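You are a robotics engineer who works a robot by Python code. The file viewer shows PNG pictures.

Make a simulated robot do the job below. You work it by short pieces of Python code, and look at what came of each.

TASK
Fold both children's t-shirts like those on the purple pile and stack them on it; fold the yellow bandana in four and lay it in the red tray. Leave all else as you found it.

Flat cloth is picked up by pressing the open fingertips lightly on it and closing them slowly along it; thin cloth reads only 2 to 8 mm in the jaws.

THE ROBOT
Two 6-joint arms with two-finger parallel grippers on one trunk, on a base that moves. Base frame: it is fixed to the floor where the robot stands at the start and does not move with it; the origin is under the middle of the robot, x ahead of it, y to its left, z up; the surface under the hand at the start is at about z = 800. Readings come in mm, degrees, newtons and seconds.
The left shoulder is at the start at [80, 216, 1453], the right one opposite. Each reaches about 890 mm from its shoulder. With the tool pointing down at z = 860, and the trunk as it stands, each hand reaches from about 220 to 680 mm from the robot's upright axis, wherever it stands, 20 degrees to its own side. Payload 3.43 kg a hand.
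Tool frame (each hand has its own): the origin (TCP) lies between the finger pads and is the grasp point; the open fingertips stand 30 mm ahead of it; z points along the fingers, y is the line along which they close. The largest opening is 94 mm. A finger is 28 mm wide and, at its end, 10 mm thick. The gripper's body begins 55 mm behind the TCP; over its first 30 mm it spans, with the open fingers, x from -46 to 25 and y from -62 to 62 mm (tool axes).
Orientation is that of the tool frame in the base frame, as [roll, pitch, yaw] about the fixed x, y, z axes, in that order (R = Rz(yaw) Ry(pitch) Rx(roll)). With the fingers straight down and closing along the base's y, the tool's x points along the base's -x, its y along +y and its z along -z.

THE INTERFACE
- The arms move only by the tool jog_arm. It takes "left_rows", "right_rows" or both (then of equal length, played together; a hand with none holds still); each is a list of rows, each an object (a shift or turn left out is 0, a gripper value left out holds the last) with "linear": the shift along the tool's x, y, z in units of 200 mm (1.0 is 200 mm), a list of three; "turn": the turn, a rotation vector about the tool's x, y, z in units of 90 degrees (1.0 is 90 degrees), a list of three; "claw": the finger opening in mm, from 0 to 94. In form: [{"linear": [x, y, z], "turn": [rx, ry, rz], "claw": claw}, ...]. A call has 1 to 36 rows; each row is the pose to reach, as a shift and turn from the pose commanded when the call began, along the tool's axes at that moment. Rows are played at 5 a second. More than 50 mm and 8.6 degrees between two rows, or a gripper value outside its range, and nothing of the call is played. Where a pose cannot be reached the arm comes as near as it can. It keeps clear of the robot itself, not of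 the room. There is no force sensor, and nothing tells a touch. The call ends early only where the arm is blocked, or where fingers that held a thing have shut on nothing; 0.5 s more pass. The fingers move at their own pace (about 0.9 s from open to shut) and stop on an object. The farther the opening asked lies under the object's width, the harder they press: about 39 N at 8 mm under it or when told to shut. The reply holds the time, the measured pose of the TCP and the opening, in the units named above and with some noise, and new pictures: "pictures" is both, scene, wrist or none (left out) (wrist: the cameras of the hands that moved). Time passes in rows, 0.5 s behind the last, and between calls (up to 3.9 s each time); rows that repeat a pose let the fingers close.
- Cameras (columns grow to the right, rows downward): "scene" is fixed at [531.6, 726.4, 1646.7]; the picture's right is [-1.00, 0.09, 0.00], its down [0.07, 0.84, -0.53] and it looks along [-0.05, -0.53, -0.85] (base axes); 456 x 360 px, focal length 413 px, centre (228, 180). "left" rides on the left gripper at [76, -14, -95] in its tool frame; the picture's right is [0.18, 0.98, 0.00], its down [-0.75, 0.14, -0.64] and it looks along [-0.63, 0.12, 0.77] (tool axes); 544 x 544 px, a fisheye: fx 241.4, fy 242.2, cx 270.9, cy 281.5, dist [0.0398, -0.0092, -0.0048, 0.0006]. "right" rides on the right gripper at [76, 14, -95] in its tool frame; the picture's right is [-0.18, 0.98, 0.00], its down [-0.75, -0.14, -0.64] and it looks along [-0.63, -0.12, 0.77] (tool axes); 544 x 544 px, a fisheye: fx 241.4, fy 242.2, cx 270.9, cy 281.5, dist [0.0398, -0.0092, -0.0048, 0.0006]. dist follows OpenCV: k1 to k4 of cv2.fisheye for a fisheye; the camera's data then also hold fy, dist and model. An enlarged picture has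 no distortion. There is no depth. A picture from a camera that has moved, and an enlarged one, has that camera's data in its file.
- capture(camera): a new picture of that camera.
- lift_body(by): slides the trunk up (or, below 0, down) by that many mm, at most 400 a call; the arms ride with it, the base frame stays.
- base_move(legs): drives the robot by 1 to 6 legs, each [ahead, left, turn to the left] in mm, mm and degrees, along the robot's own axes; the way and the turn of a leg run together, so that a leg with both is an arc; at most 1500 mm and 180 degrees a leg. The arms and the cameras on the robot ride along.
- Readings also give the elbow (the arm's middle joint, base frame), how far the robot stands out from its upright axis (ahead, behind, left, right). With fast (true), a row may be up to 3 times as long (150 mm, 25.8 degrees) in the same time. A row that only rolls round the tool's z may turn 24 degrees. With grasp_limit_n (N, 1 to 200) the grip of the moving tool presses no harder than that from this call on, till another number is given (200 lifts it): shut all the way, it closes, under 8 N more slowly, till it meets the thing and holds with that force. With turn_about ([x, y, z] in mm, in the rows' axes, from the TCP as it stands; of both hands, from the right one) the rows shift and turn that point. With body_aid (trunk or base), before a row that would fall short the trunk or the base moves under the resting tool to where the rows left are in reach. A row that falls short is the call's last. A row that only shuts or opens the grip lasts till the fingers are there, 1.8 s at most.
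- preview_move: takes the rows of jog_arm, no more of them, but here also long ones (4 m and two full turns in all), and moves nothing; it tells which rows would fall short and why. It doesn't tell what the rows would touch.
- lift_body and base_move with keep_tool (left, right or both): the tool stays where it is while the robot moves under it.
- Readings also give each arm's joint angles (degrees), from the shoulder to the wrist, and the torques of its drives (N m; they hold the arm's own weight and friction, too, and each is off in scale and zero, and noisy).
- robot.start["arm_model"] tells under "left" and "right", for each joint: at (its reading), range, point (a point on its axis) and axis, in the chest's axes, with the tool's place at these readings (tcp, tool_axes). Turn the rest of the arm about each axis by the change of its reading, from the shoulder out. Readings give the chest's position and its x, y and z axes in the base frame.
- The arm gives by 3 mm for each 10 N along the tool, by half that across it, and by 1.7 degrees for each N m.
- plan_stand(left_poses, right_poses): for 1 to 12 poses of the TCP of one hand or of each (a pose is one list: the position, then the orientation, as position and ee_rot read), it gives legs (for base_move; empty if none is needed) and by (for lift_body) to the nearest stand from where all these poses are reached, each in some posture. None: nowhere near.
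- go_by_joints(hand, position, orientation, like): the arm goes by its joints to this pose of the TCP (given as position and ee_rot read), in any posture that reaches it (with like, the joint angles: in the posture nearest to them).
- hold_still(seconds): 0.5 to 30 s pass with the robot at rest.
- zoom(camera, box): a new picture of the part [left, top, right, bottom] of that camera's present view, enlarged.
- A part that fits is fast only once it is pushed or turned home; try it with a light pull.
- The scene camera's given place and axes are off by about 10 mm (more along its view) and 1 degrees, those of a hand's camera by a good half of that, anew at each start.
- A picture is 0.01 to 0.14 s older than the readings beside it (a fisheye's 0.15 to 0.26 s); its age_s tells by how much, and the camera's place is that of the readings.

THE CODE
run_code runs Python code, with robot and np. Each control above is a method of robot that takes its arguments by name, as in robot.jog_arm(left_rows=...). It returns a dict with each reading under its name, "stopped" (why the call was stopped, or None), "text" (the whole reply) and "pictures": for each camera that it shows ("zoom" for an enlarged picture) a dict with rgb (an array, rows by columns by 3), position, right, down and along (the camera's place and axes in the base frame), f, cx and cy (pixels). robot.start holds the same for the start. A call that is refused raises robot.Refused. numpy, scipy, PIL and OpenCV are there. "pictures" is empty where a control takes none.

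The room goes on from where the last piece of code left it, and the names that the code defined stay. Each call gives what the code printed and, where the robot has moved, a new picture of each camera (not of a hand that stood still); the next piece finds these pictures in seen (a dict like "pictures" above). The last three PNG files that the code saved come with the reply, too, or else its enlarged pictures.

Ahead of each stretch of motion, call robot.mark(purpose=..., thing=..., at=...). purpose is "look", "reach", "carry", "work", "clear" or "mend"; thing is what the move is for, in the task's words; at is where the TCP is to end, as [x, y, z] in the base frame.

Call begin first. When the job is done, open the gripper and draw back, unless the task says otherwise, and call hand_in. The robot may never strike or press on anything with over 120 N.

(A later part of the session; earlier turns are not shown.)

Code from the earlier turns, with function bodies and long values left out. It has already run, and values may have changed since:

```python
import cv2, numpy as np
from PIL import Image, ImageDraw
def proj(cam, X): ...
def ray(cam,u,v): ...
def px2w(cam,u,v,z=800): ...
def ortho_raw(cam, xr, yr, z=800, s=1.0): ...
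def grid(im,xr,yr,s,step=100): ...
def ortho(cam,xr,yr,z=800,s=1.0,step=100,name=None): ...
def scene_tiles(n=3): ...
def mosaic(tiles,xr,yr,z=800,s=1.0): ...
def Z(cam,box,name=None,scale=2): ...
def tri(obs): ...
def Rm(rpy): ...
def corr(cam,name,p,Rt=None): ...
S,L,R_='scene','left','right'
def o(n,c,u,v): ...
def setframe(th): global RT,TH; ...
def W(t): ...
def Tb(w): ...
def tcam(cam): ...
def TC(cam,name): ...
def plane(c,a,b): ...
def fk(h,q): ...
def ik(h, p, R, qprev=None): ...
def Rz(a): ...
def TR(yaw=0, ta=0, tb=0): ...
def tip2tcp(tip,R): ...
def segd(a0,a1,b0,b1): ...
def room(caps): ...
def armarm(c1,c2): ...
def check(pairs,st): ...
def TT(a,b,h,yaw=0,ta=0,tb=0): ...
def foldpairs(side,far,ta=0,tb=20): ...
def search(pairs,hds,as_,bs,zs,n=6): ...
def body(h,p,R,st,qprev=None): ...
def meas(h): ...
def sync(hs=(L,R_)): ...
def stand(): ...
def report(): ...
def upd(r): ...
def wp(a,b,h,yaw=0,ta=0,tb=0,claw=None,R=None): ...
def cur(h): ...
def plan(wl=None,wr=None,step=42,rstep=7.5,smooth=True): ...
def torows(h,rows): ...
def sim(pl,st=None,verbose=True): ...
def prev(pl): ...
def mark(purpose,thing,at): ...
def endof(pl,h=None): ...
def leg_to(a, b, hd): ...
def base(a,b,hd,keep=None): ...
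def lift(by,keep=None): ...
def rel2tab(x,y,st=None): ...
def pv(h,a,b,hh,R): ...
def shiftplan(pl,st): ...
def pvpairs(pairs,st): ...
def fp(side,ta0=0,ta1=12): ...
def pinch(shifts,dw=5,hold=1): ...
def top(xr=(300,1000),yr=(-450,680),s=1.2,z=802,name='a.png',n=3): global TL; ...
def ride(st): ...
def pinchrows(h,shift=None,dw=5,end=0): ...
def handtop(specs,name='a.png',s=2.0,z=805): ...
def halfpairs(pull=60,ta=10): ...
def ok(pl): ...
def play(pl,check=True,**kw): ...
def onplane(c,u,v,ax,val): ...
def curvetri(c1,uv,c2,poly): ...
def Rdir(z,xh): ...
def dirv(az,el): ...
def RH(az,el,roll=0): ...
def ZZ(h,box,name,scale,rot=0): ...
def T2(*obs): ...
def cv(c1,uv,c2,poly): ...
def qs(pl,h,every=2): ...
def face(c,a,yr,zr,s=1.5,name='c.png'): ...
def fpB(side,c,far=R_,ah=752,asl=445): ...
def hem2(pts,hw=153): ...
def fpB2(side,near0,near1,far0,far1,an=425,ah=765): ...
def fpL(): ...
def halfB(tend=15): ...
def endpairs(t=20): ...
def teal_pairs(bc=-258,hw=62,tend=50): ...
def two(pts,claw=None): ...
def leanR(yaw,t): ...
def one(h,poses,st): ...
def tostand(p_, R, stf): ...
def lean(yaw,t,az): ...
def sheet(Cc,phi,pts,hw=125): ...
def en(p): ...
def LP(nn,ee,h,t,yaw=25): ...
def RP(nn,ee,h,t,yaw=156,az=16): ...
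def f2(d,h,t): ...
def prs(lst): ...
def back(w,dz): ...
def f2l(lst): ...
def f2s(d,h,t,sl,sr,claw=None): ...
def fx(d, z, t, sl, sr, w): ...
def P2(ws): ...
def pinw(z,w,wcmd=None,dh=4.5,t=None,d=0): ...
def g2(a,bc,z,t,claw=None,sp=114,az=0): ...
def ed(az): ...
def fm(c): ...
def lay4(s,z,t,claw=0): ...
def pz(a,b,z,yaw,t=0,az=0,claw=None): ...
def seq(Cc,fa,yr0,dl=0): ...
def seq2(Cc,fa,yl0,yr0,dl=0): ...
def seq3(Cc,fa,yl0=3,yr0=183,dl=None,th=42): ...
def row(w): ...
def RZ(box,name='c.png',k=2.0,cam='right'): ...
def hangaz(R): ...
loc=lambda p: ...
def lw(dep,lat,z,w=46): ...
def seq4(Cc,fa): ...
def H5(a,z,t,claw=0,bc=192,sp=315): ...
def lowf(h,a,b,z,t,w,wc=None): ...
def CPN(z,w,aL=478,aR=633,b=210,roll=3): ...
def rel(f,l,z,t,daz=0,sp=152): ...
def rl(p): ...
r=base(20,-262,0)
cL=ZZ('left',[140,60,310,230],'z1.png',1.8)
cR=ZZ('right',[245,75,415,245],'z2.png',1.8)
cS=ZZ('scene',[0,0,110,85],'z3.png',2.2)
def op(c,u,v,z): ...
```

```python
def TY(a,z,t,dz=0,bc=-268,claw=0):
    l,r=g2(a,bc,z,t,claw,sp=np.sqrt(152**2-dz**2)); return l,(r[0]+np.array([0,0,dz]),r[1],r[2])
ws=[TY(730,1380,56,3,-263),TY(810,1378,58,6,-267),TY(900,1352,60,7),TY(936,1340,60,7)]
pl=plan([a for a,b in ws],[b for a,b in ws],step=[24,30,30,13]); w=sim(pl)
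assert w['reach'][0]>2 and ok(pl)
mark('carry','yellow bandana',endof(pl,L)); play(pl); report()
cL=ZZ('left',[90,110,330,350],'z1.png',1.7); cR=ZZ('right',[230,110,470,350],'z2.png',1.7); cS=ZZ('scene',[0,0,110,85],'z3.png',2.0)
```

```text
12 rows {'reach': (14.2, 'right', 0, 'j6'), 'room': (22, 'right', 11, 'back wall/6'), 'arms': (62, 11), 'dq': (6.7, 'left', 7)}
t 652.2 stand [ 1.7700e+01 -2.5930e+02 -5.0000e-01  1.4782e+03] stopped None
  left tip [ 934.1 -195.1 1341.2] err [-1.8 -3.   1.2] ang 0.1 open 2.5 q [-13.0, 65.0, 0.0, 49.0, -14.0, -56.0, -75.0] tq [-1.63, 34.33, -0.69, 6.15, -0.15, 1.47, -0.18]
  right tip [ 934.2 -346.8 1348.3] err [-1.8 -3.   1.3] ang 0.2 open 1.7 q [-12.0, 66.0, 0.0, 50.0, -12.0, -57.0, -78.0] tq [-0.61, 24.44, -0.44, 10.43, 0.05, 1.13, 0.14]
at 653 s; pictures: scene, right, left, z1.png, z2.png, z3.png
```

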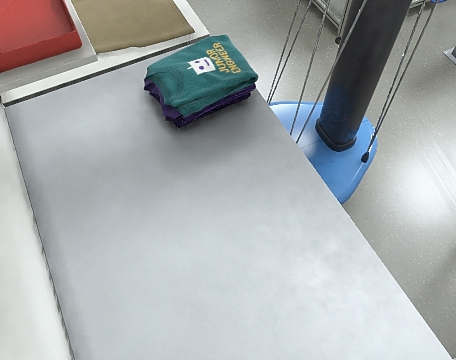

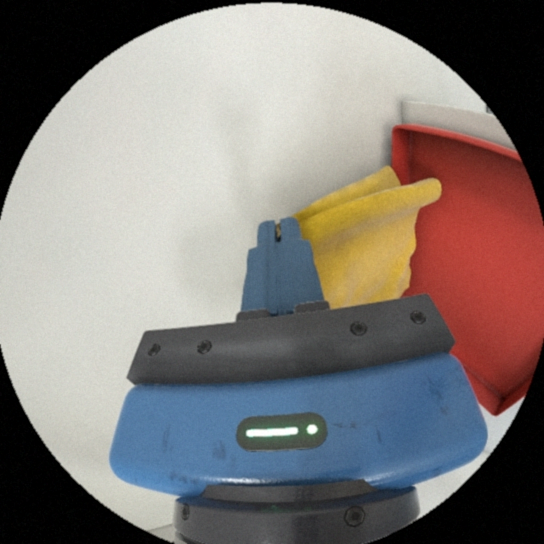

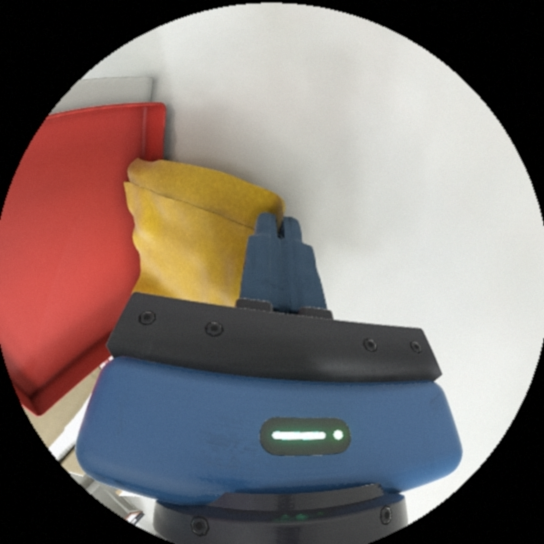

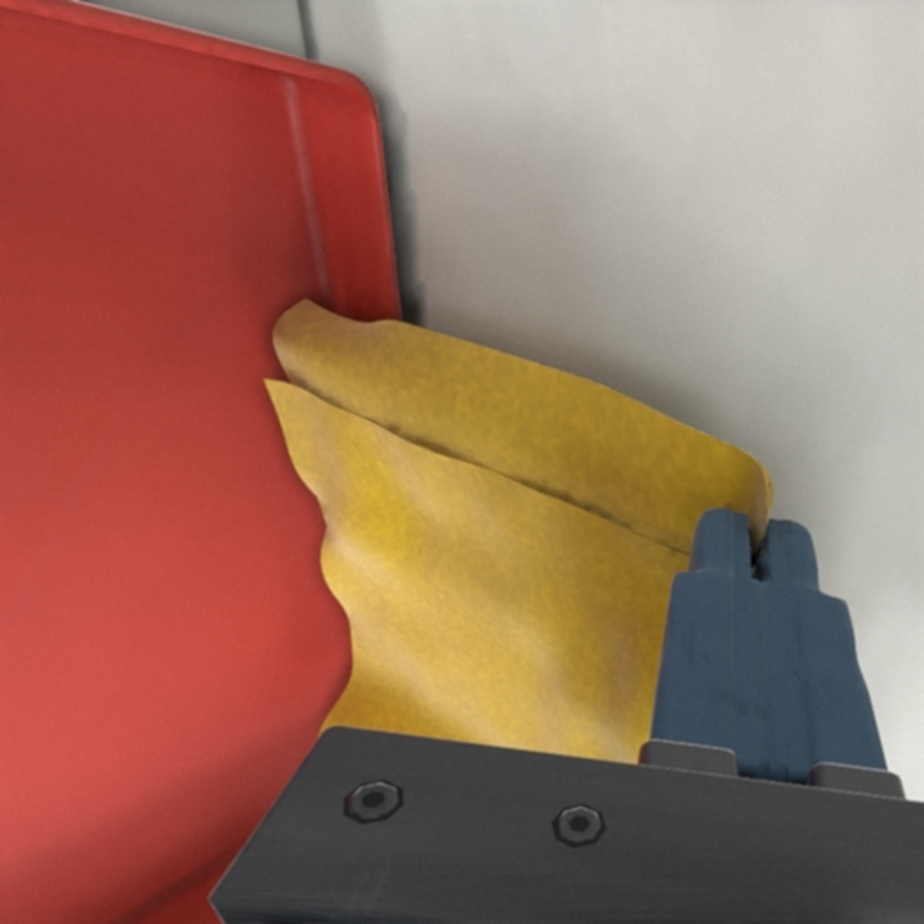

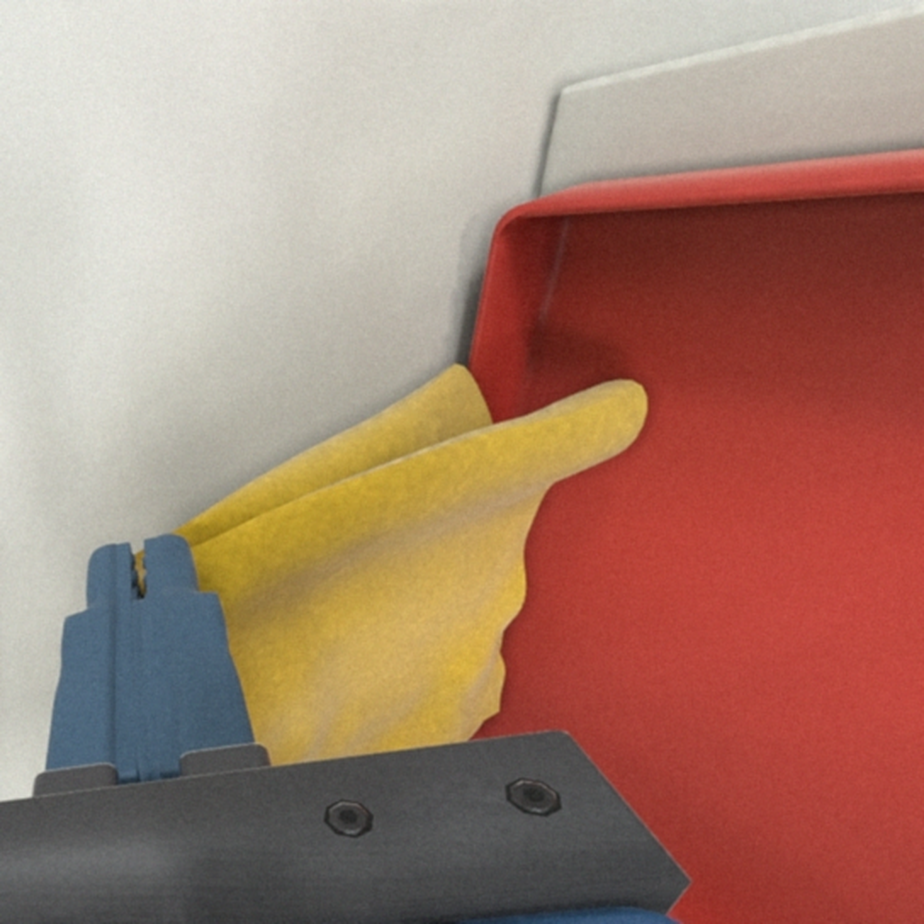

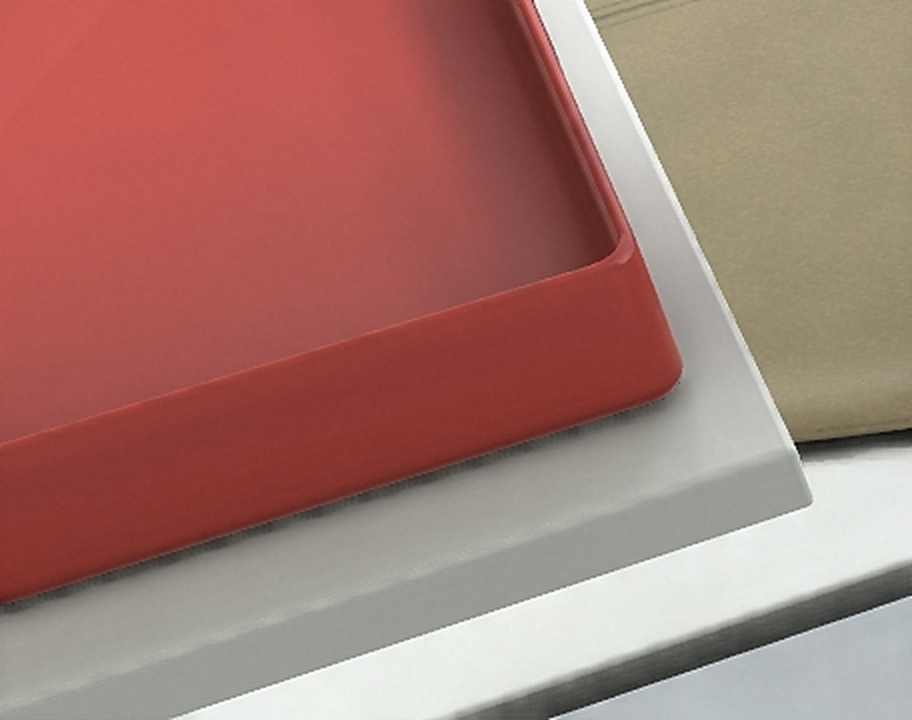

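```python
print('rear free',T2((cL,264,379),(cR,498,712)))
print('wave',T2((cL,322,565),(cR,524,600)))
for b in (-335,-342,-349): print(b,'rear fold',onplane(cR,646/cR['k'],395/cR['k'],1,b),'front fold',onplane(cR,460/cR['k'],365/cR['k'],1,b))
for z in (1160,1162): print('far line',op(cL,290,80,z),op(cL,322,280,z),op(cR,565,230,z),op(cR,545,312,z))
print('rim',op(cL,378,130,1191),op(cL,398,300,1191),op(cR,495,240,1191),op(cR,472,355,1191))
```

```text
rear free (array([ 931.8, -203.4, 1174.4]), array([1., 1.]))
wave (array([ 933.5, -267.1, 1177. ]), array([0.7, 0.7]))
-335 rear fold [ 933. -335. 1137.] front fold [1017. -335. 1125.]
-342 rear fold [ 924. -342. 1158.] front fold [1001. -342. 1147.]
-349 rear fold [ 915. -349. 1179.] front fold [ 986. -349. 1169.]
far line [966.0, -134.0] [964.0, -182.0] [962.0, -389.0] [963.0, -365.0]
far line [964.0, -134.0] [963.0, -181.0] [961.0, -389.0] [962.0, -366.0]
rim [968.0, -139.0] [967.0, -180.0] [965.0, -392.0] [966.0, -359.0]
at 653 s; pictures: none, as the robot has not moved
```

```python
ws=[TY(934,1329,59,7,-266),TY(906,1316,57,7,-266),TY(877,1293,55,6,-266),TY(848,1262,52,4,-266)]
pl=plan([a for a,b in ws],[b for a,b in ws],step=46); w=sim(pl)
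assert w['reach'][0]>2 and ok(pl)
mark('carry','yellow bandana',endof(pl,L)); play(pl); report()
cL=ZZ('left',[110,90,400,350],'z1.png',1.7); cR=ZZ('right',[160,90,450,350],'z2.png',1.7)
handtop([(L,(720,990),(-290,-110)),(R_,(720,990),(-410,-230))],'t2.png',3,1164)
```

```text
4 rows {'reach': (28.7, 'right', 0, 'D'), 'room': (24, 'right', 0, 'back wall/6'), 'arms': (62, 3), 'dq': (11.0, 'right', 1)}
t 655.3 stand [ 1.7900e+01 -2.5920e+02 -5.0000e-01  1.4782e+03] stopped None
  left tip [ 845.5 -192.2 1263.8] err [-2.5 -2.2  1.7] ang 0.2 open 2.3 q [-14.0, 48.0, 0.0, 76.0, -12.0, -73.0, -77.0] tq [-1.33, 29.72, -1.13, 5.36, -0.16, 1.41, -0.21]
  right tip [ 845.9 -344.7 1266.9] err [-2.1 -2.9  0.9] ang 0.2 open 1.7 q [-13.0, 48.0, 0.0, 76.0, -10.0, -73.0, -79.0] tq [-0.11, 21.94, -0.15, 9.05, 0.08, 1.09, 0.13]
at 655 s; pictures: scene, right, left, z1.png, z2.png, t2.png
```

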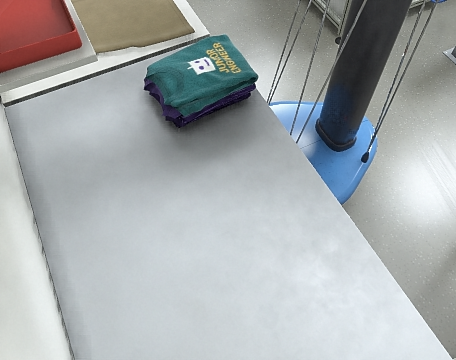

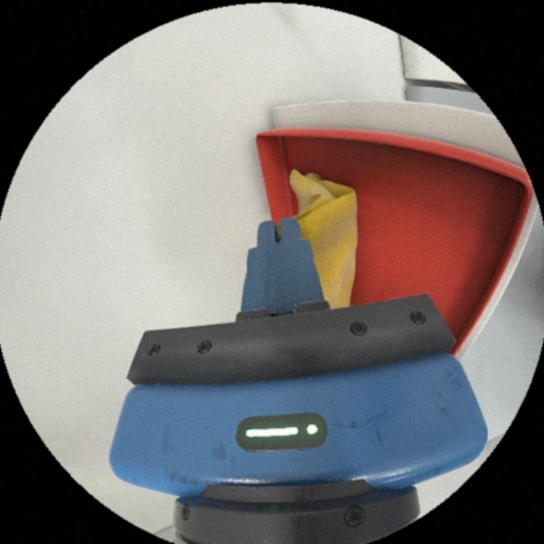

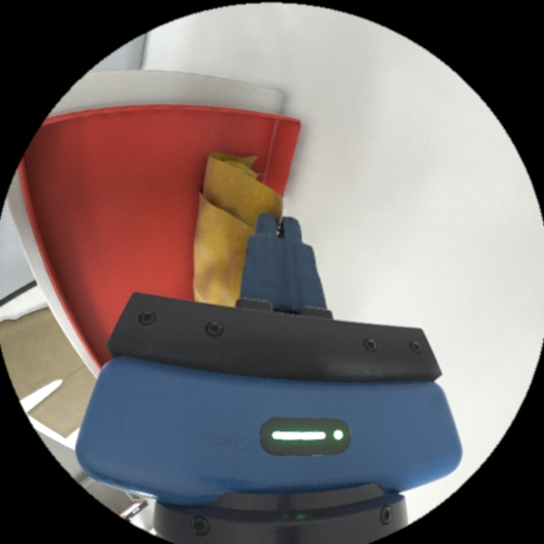

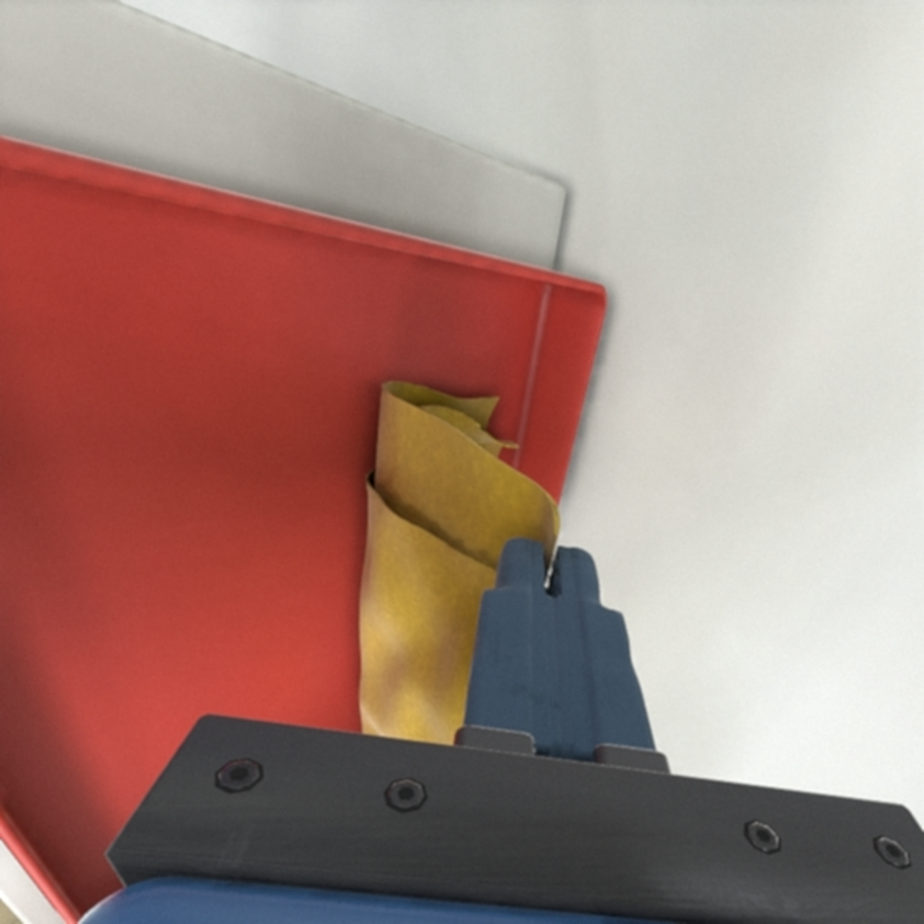

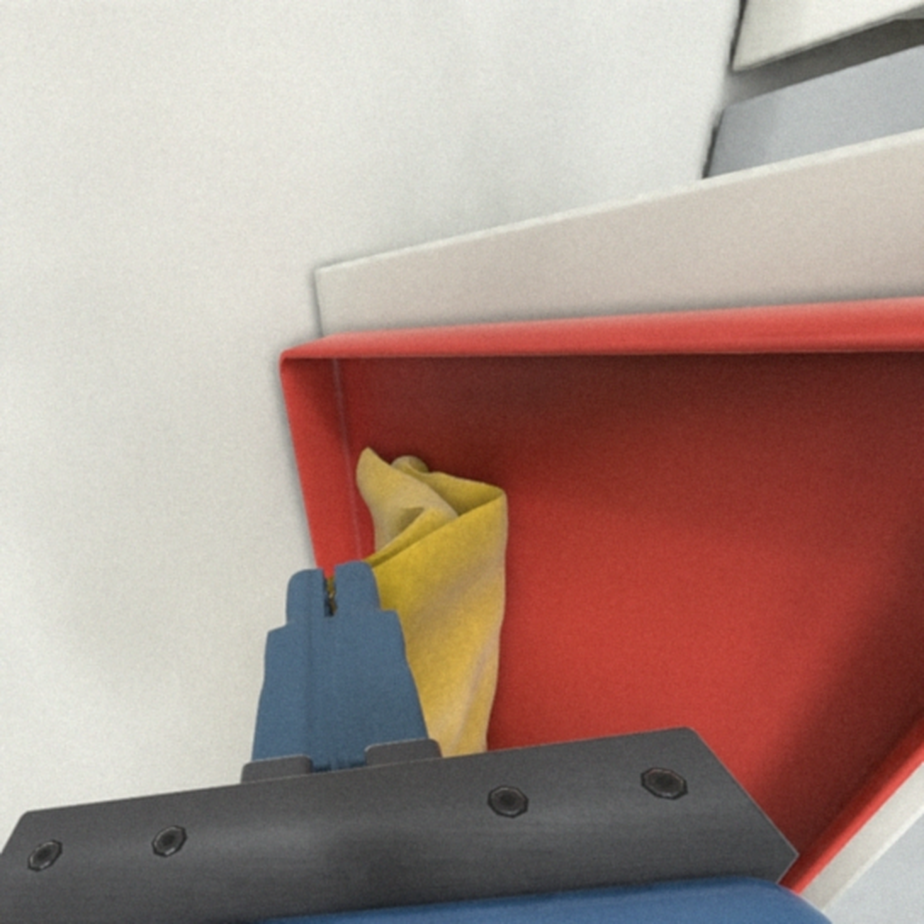

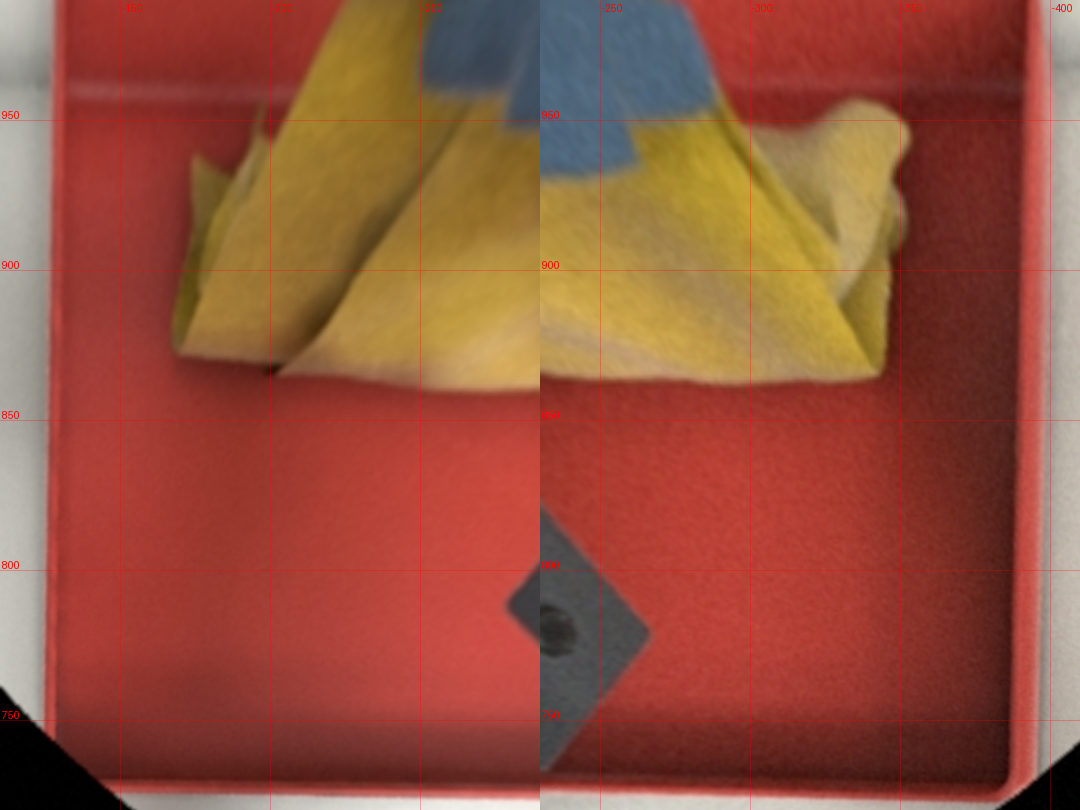

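```python
def TY2(aL,aR,z,t,dz=0,claw=0):
    l,r=TY(aL,z,t,dz,-266,claw); return l,(r[0]+np.array([aR-aL,0,0]),r[1],r[2])
ws=[TY2(817,815,1229,47,2),TY2(790,786,1201,43),TY2(775,769,1188,40)]
pl=plan([a for a,b in ws],[b for a,b in ws],step=[24,20,10]); w=sim(pl)
assert w['reach'][0]>2 and ok(pl)
mark('carry','yellow bandana',endof(pl,L)); play(pl); report()
cL=ZZ('left',[170,110,420,330],'z1.png',1.7); cR=ZZ('right',[140,110,390,330],'z2.png',1.7); cS=ZZ('scene',[0,0,110,85],'z3.png',2.0)
```

```text
9 rows {'reach': (29.7, 'right', 8, 'j6'), 'room': (-20, 'left', 4, 'shelf/6'), 'arms': (62, 0), 'dq': (1.9, 'right', 1)}
t 657.8 stand [ 1.7800e+01 -2.5910e+02 -5.0000e-01  1.4782e+03] stopped None
  left tip [ 772.4 -192.  1189.4] err [-2.5 -2.1  1.4] ang 0.3 open 2.3 q [-15.0, 40.0, 0.0, 85.0, -10.0, -86.0, -77.0] tq [-1.65, 28.08, -1.32, 5.06, -0.13, 1.07, -0.16]
  right tip [ 767.5 -344.  1188.6] err [-1.6 -2.   0.5] ang 0.1 open 1.7 q [-15.0, 38.0, 0.0, 86.0, -9.0, -86.0, -78.0] tq [-0.78, 19.91, -0.39, 8.6, 0.14, 0.87, 0.16]
at 658 s; pictures: scene, right, left, z1.png, z2.png, z3.png
```

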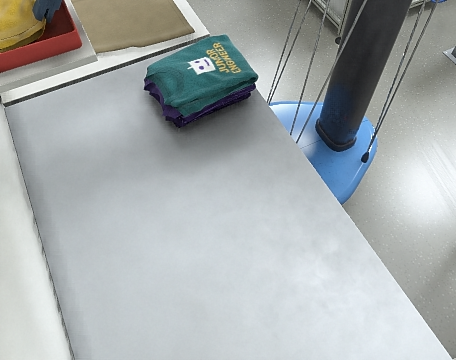

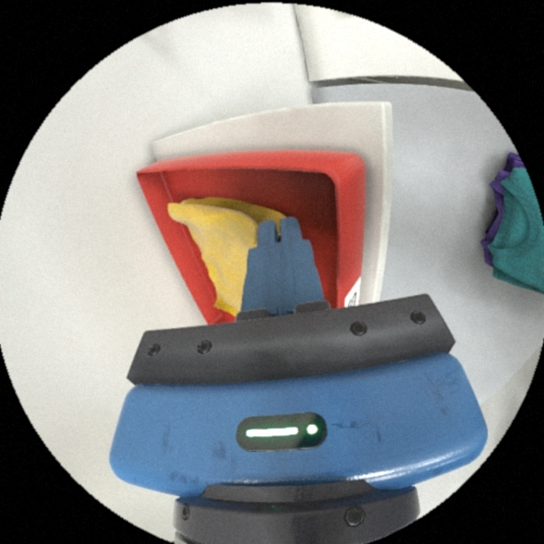

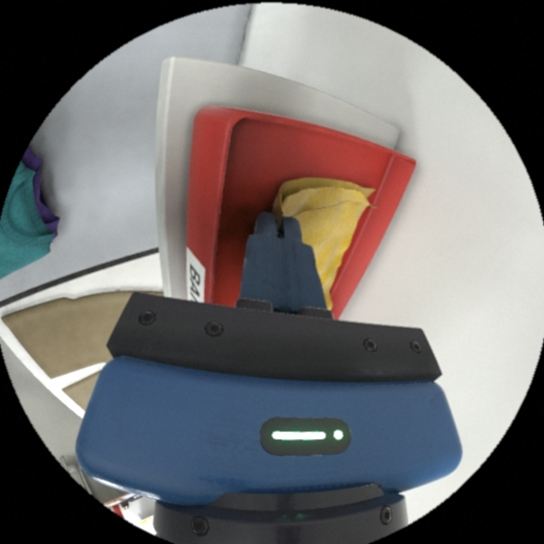

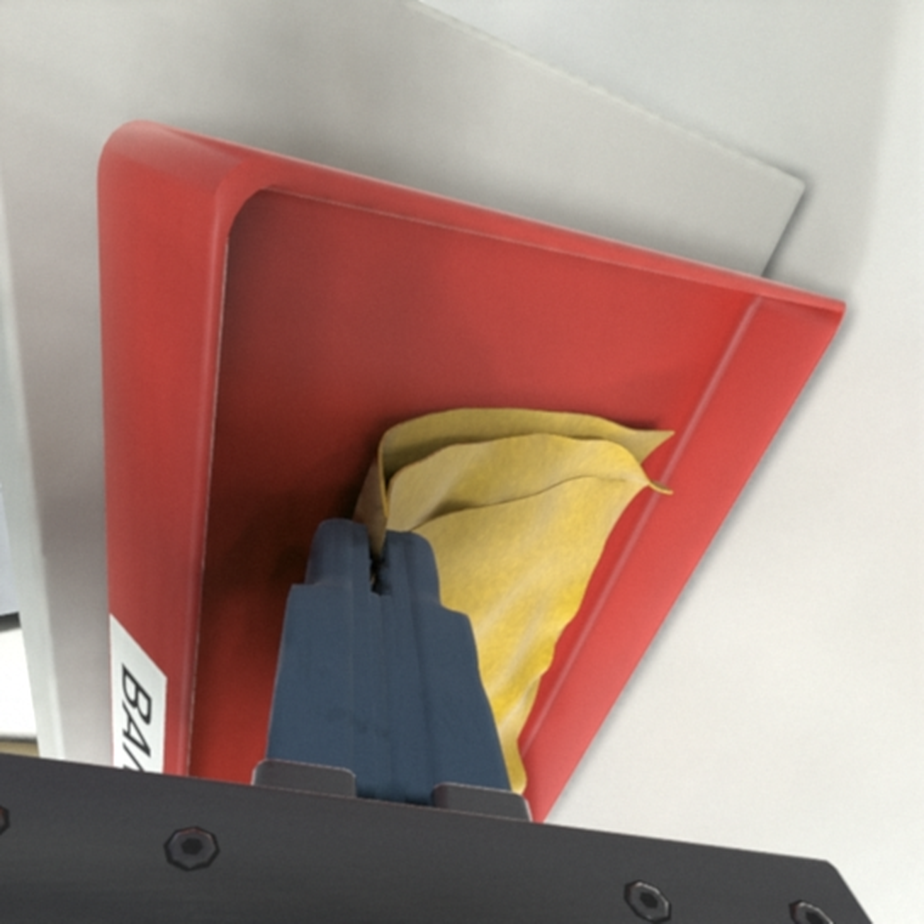

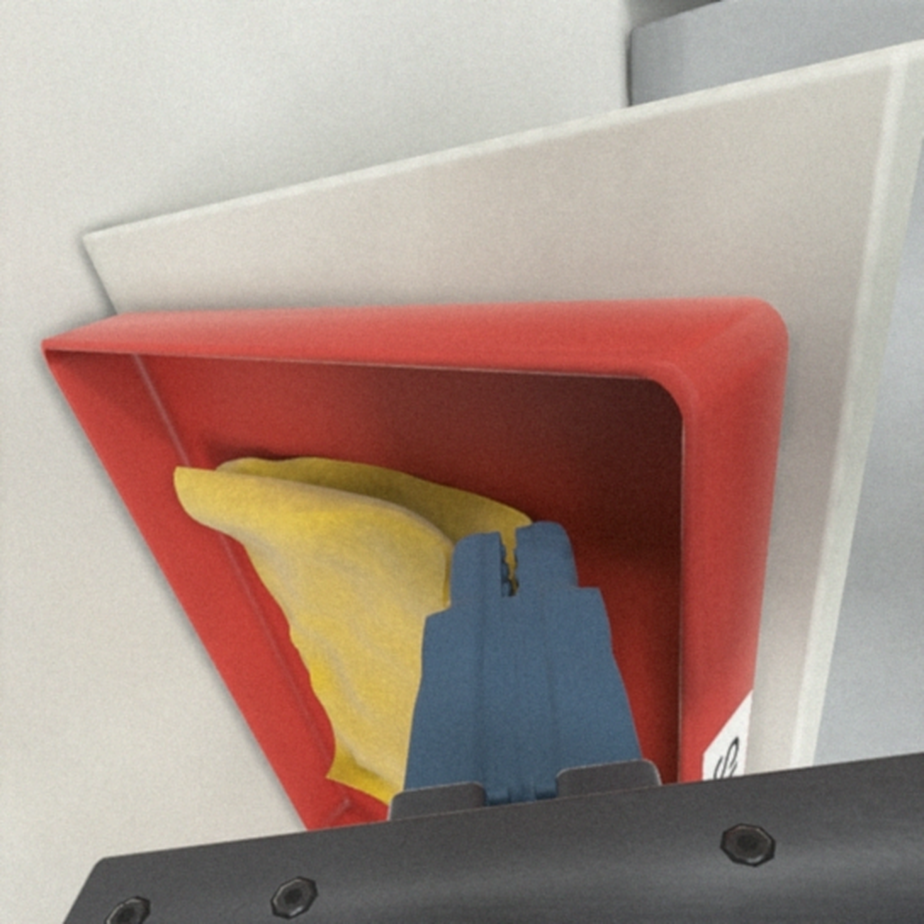

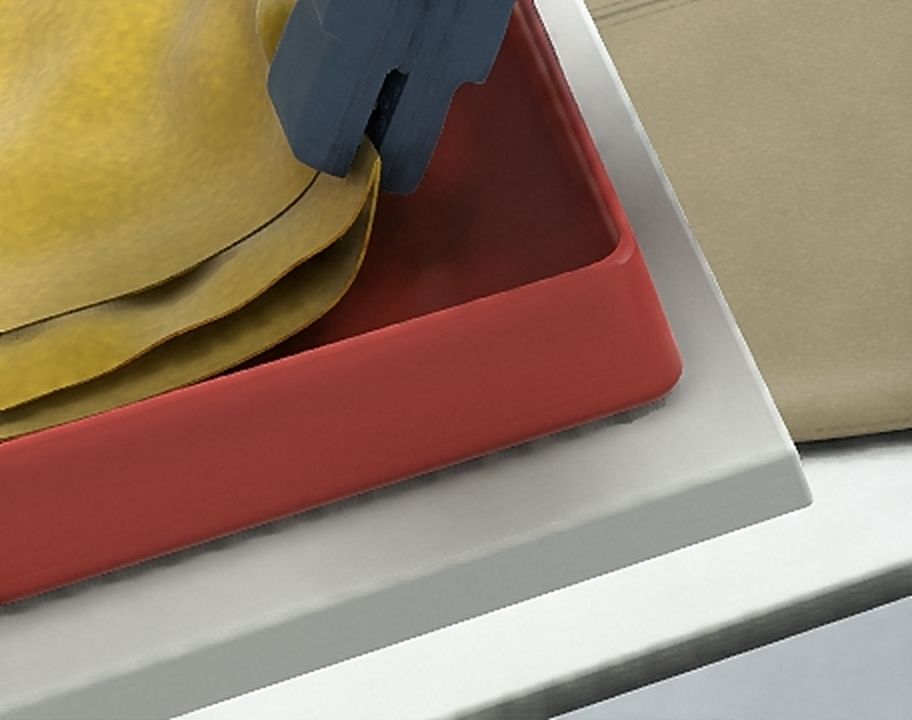

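```python
y40=np.array([np.cos(np.radians(40)),0,np.sin(np.radians(40))]); bk=np.array([-np.sin(np.radians(40)),0,np.cos(np.radians(40))])
def relz(h):
    tip,R,_=cur(h); o=lambda w:(w-2)/2*y40
    return [(tip+o(7),R,14),(tip+o(18),R,22),(tip+o(22),R,22),(tip+o(22)+bk*30,R,22),(tip+o(22)+bk*60,R,26),(tip+o(22)+bk*120,lean(-90 if h==L else 90,43,0),50)]
pl=plan(relz(L),relz(R_),step=[10,10,10,10,16,25]); w=sim(pl)
assert w['reach'][0]>2 and ok(pl)
mark('clear','yellow bandana',endof(pl,L)); play(pl); report()
cL=ZZ('left',[130,60,400,330],'z1.png',1.7); cR=ZZ('right',[150,60,420,330],'z2.png',1.7); cS=ZZ('scene',[0,0,110,85],'z3.png',2.0)
```

```text
11 rows {'reach': (11.4, 'right', 10, 'j6'), 'room': (-20, 'left', 0, 'shelf/6'), 'arms': (62, 0), 'dq': (4.0, 'right', 10)}
t 660.5 stand [ 1.8000e+01 -2.5920e+02 -5.0000e-01  1.4782e+03] stopped None
  left tip [ 703.  -192.3 1287.7] err [-2.5 -2.3  1.3] ang 0.1 open 49.6 q [-18.0, 39.0, 0.0, 107.0, -13.0, -103.0, -79.0] tq [-1.56, 25.98, -1.0, 4.21, -0.12, 1.28, -0.14]
  right tip [ 697.4 -344.7 1286.8] err [-2.2 -2.8  0.4] ang 0.3 open 49.8 q [-17.0, 38.0, 0.0, 108.0, -11.0, -104.0, -80.0] tq [-0.51, 18.13, -0.11, 7.14, 0.07, 0.87, 0.19]
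at 661 s; pictures: scene, right, left, z1.png, z2.png, z3.png
```

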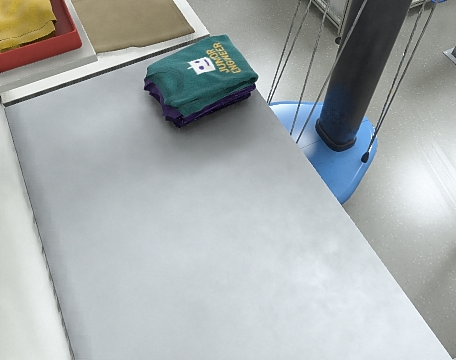

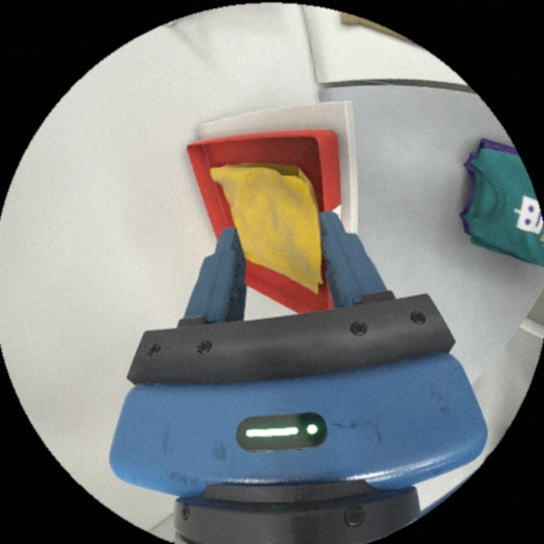

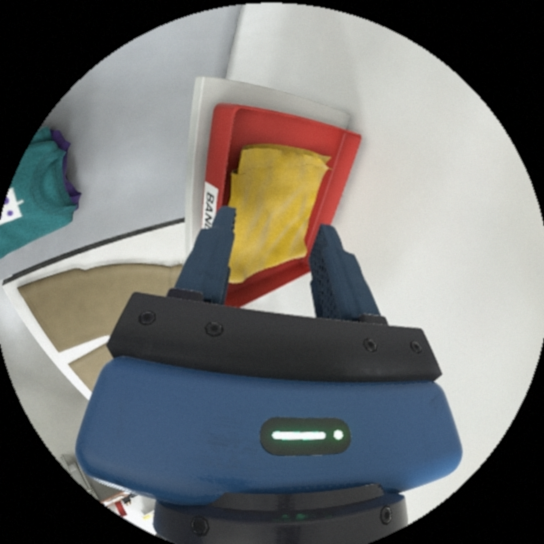

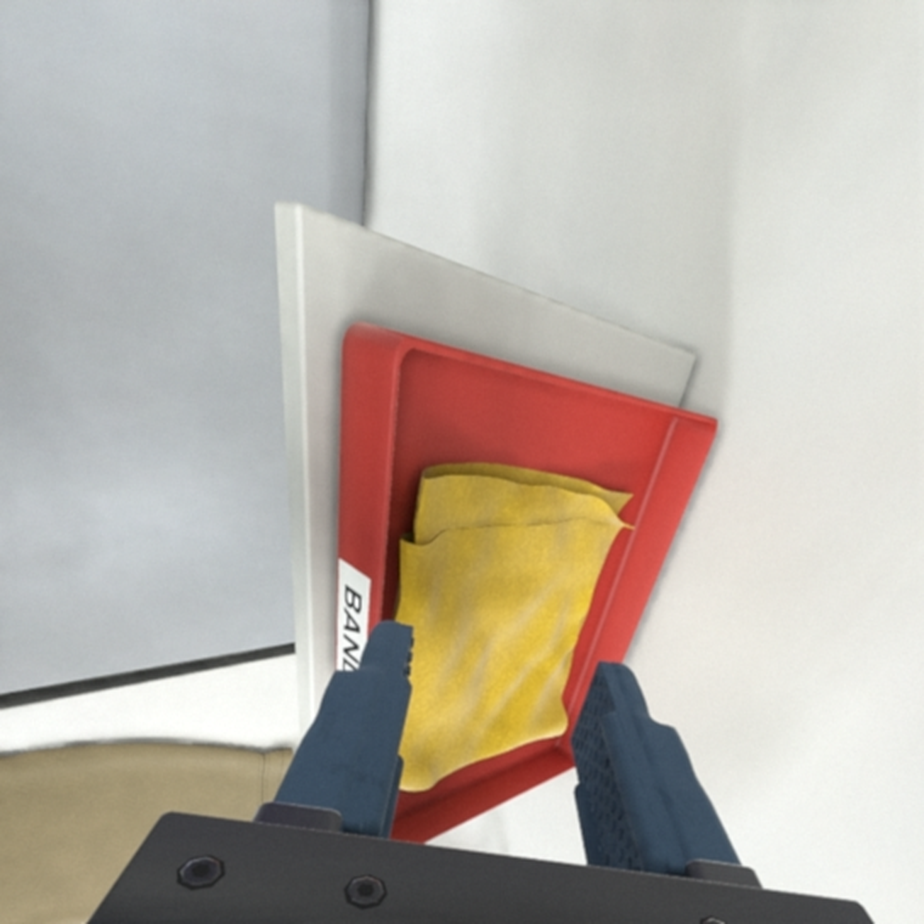

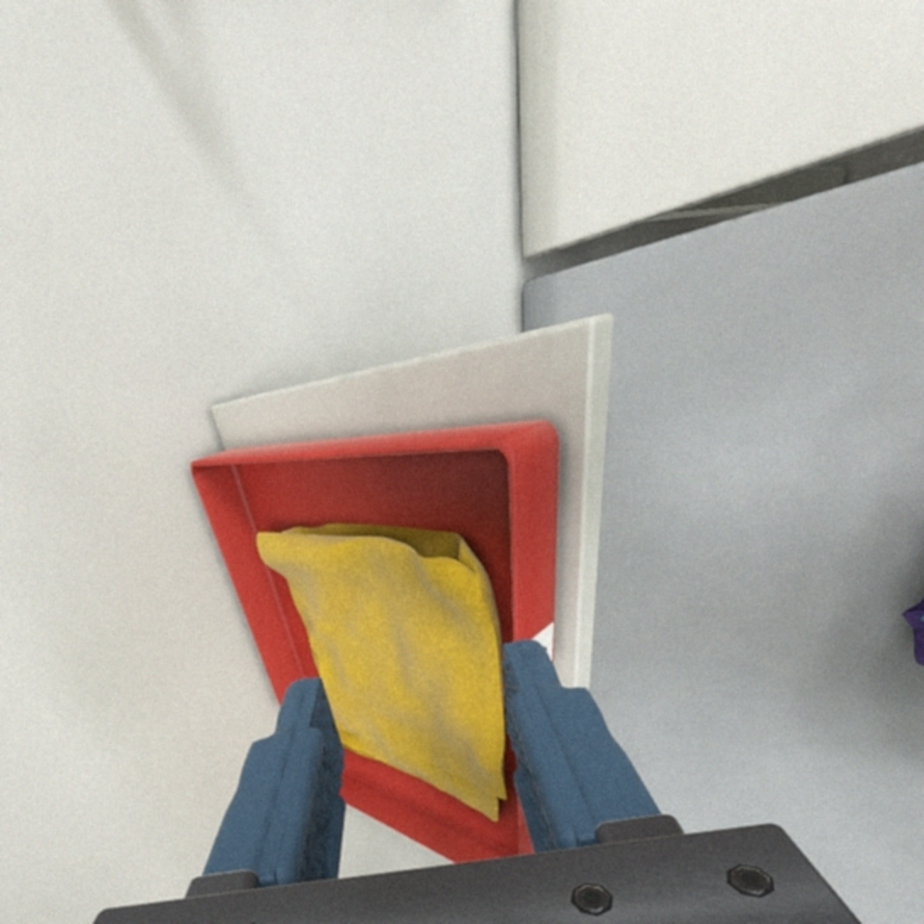

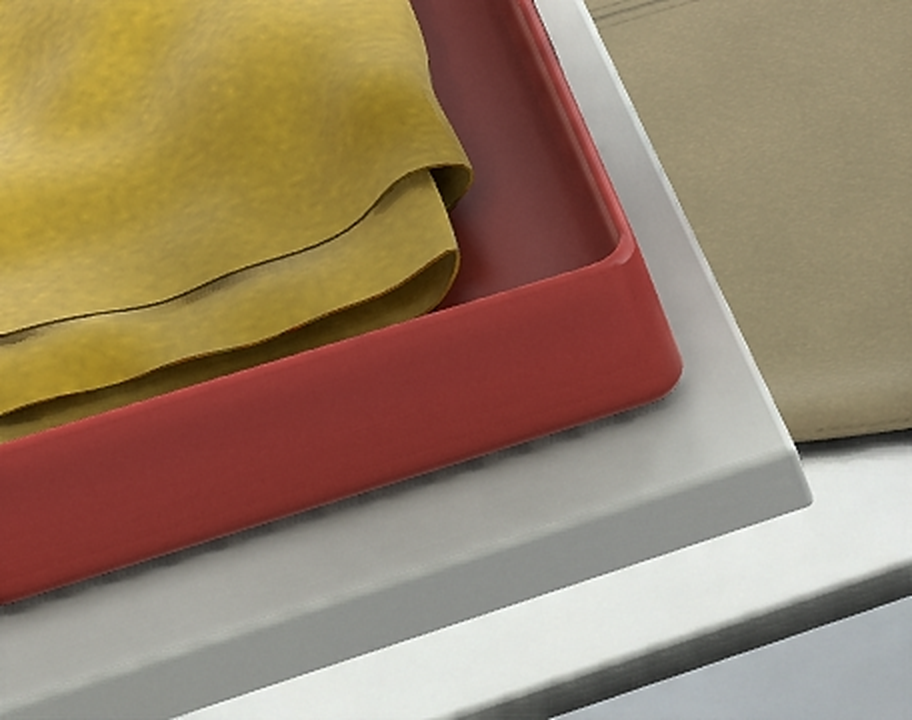

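```python
cL=ZZ('left',[200,120,350,300],'z1.png',1.8); cR=ZZ('right',[195,140,345,310],'z2.png',1.8)
ims=[ortho(c,(720,990),(-410,-110),1170,2,50) for c in (cL,cR)]
im=Image.new('RGB',(sum(i.width for i in ims),ims[0].height)); x=0
for i in ims: im.paste(i,(x,0)); x+=i.width
im.save('t2.png')
```

```text
at 661 s; pictures: z1.png, z2.png, t2.png
```

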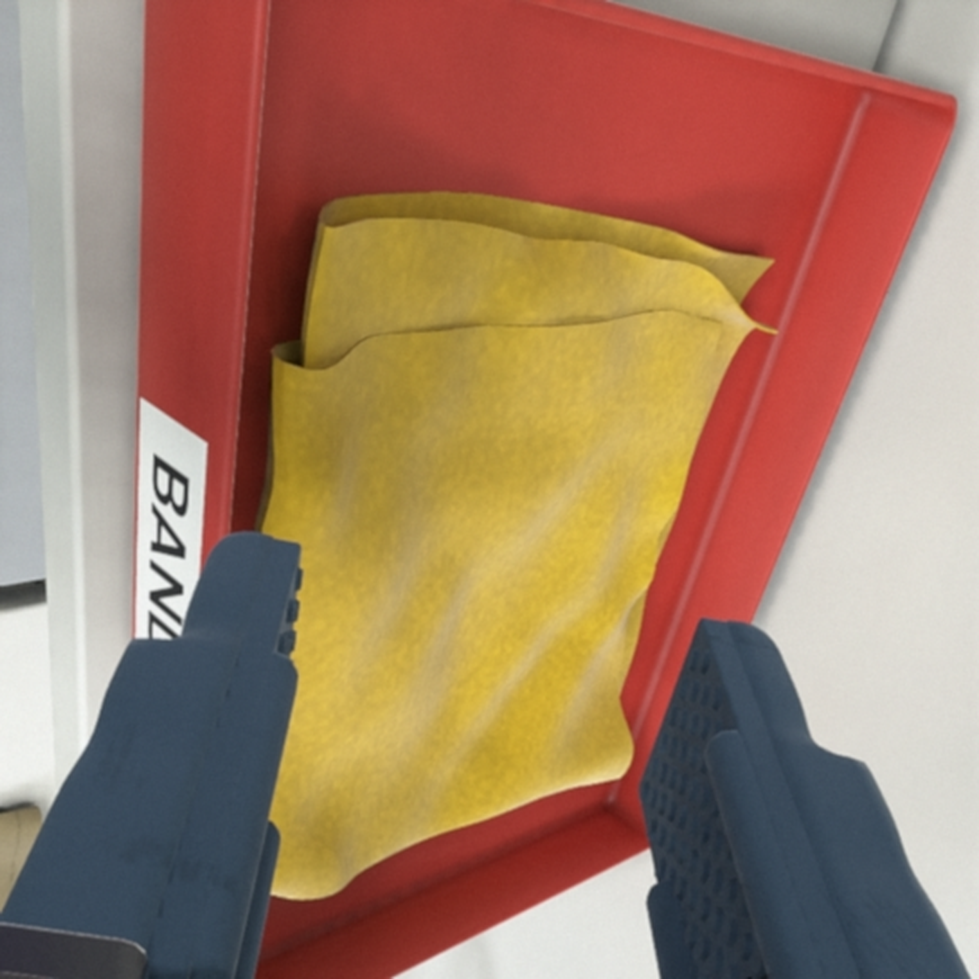

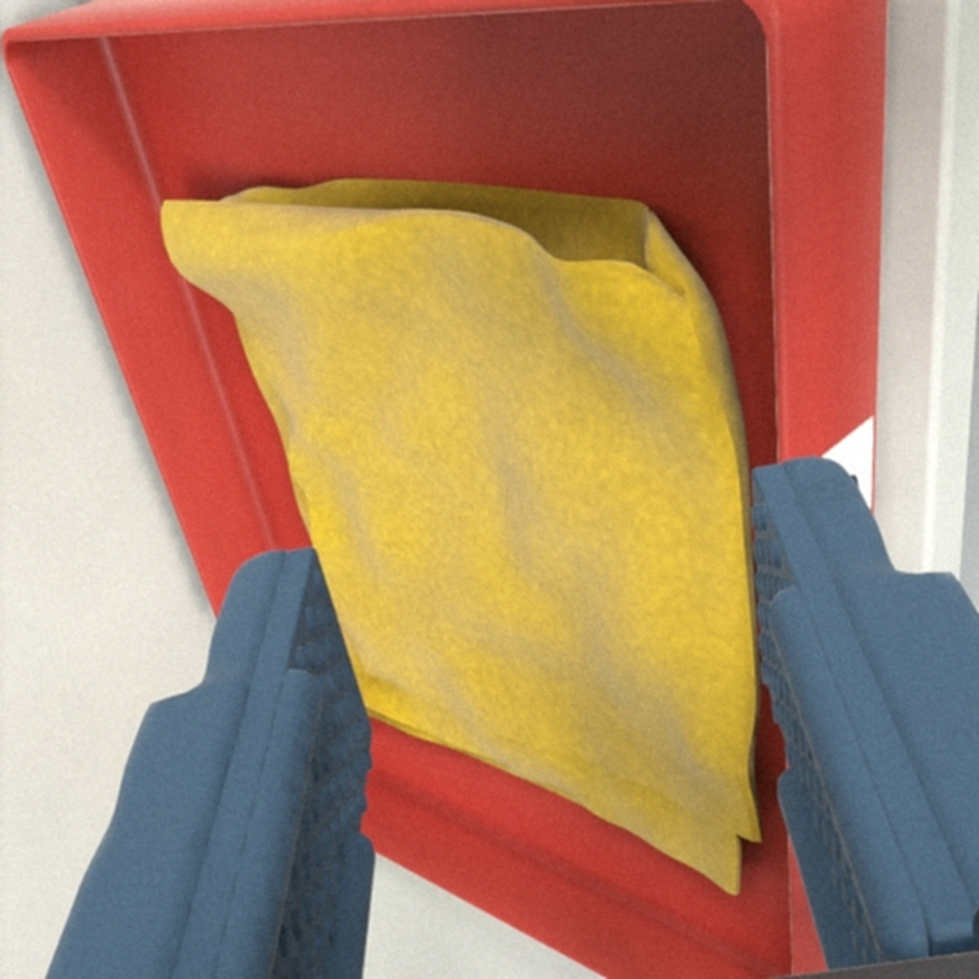

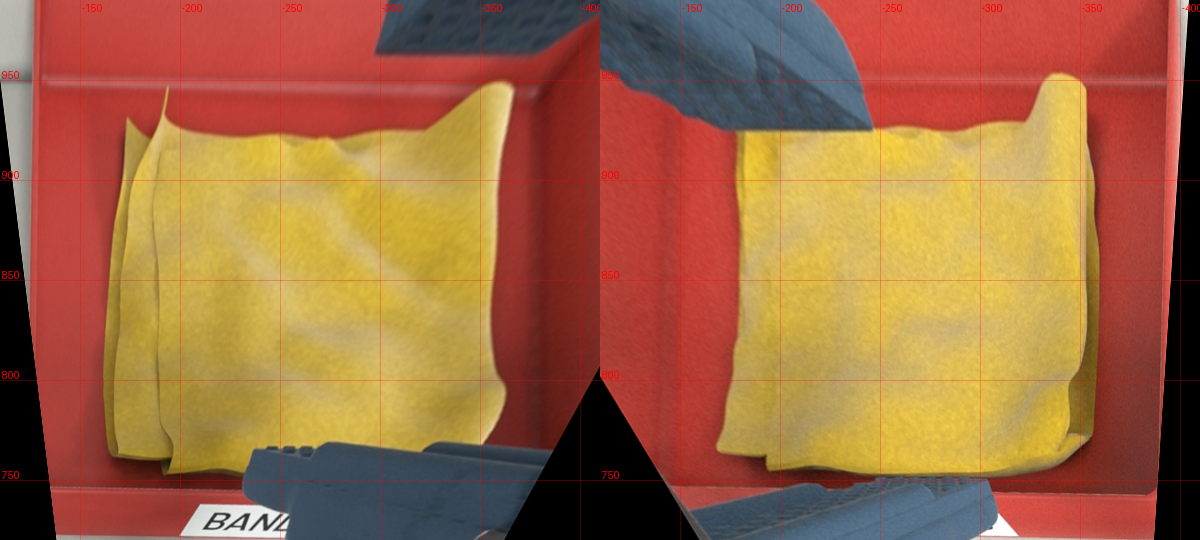

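```python
a0=robot.start['pictures']['scene']['rgb']; a1=robot.capture(camera='scene')['pictures']['scene']['rgb']
Image.fromarray(np.hstack([a0,a1])).resize((1596,630),Image.LANCZOS).save('t1.png')
c=ZZ('scene',[130,20,275,140],'z1.png',2.2)
cL=ZZ('left',[0,110,150,290],'z2.png',1.6)
```

```text
at 661 s; pictures: t1.png, z1.png, z2.png
```

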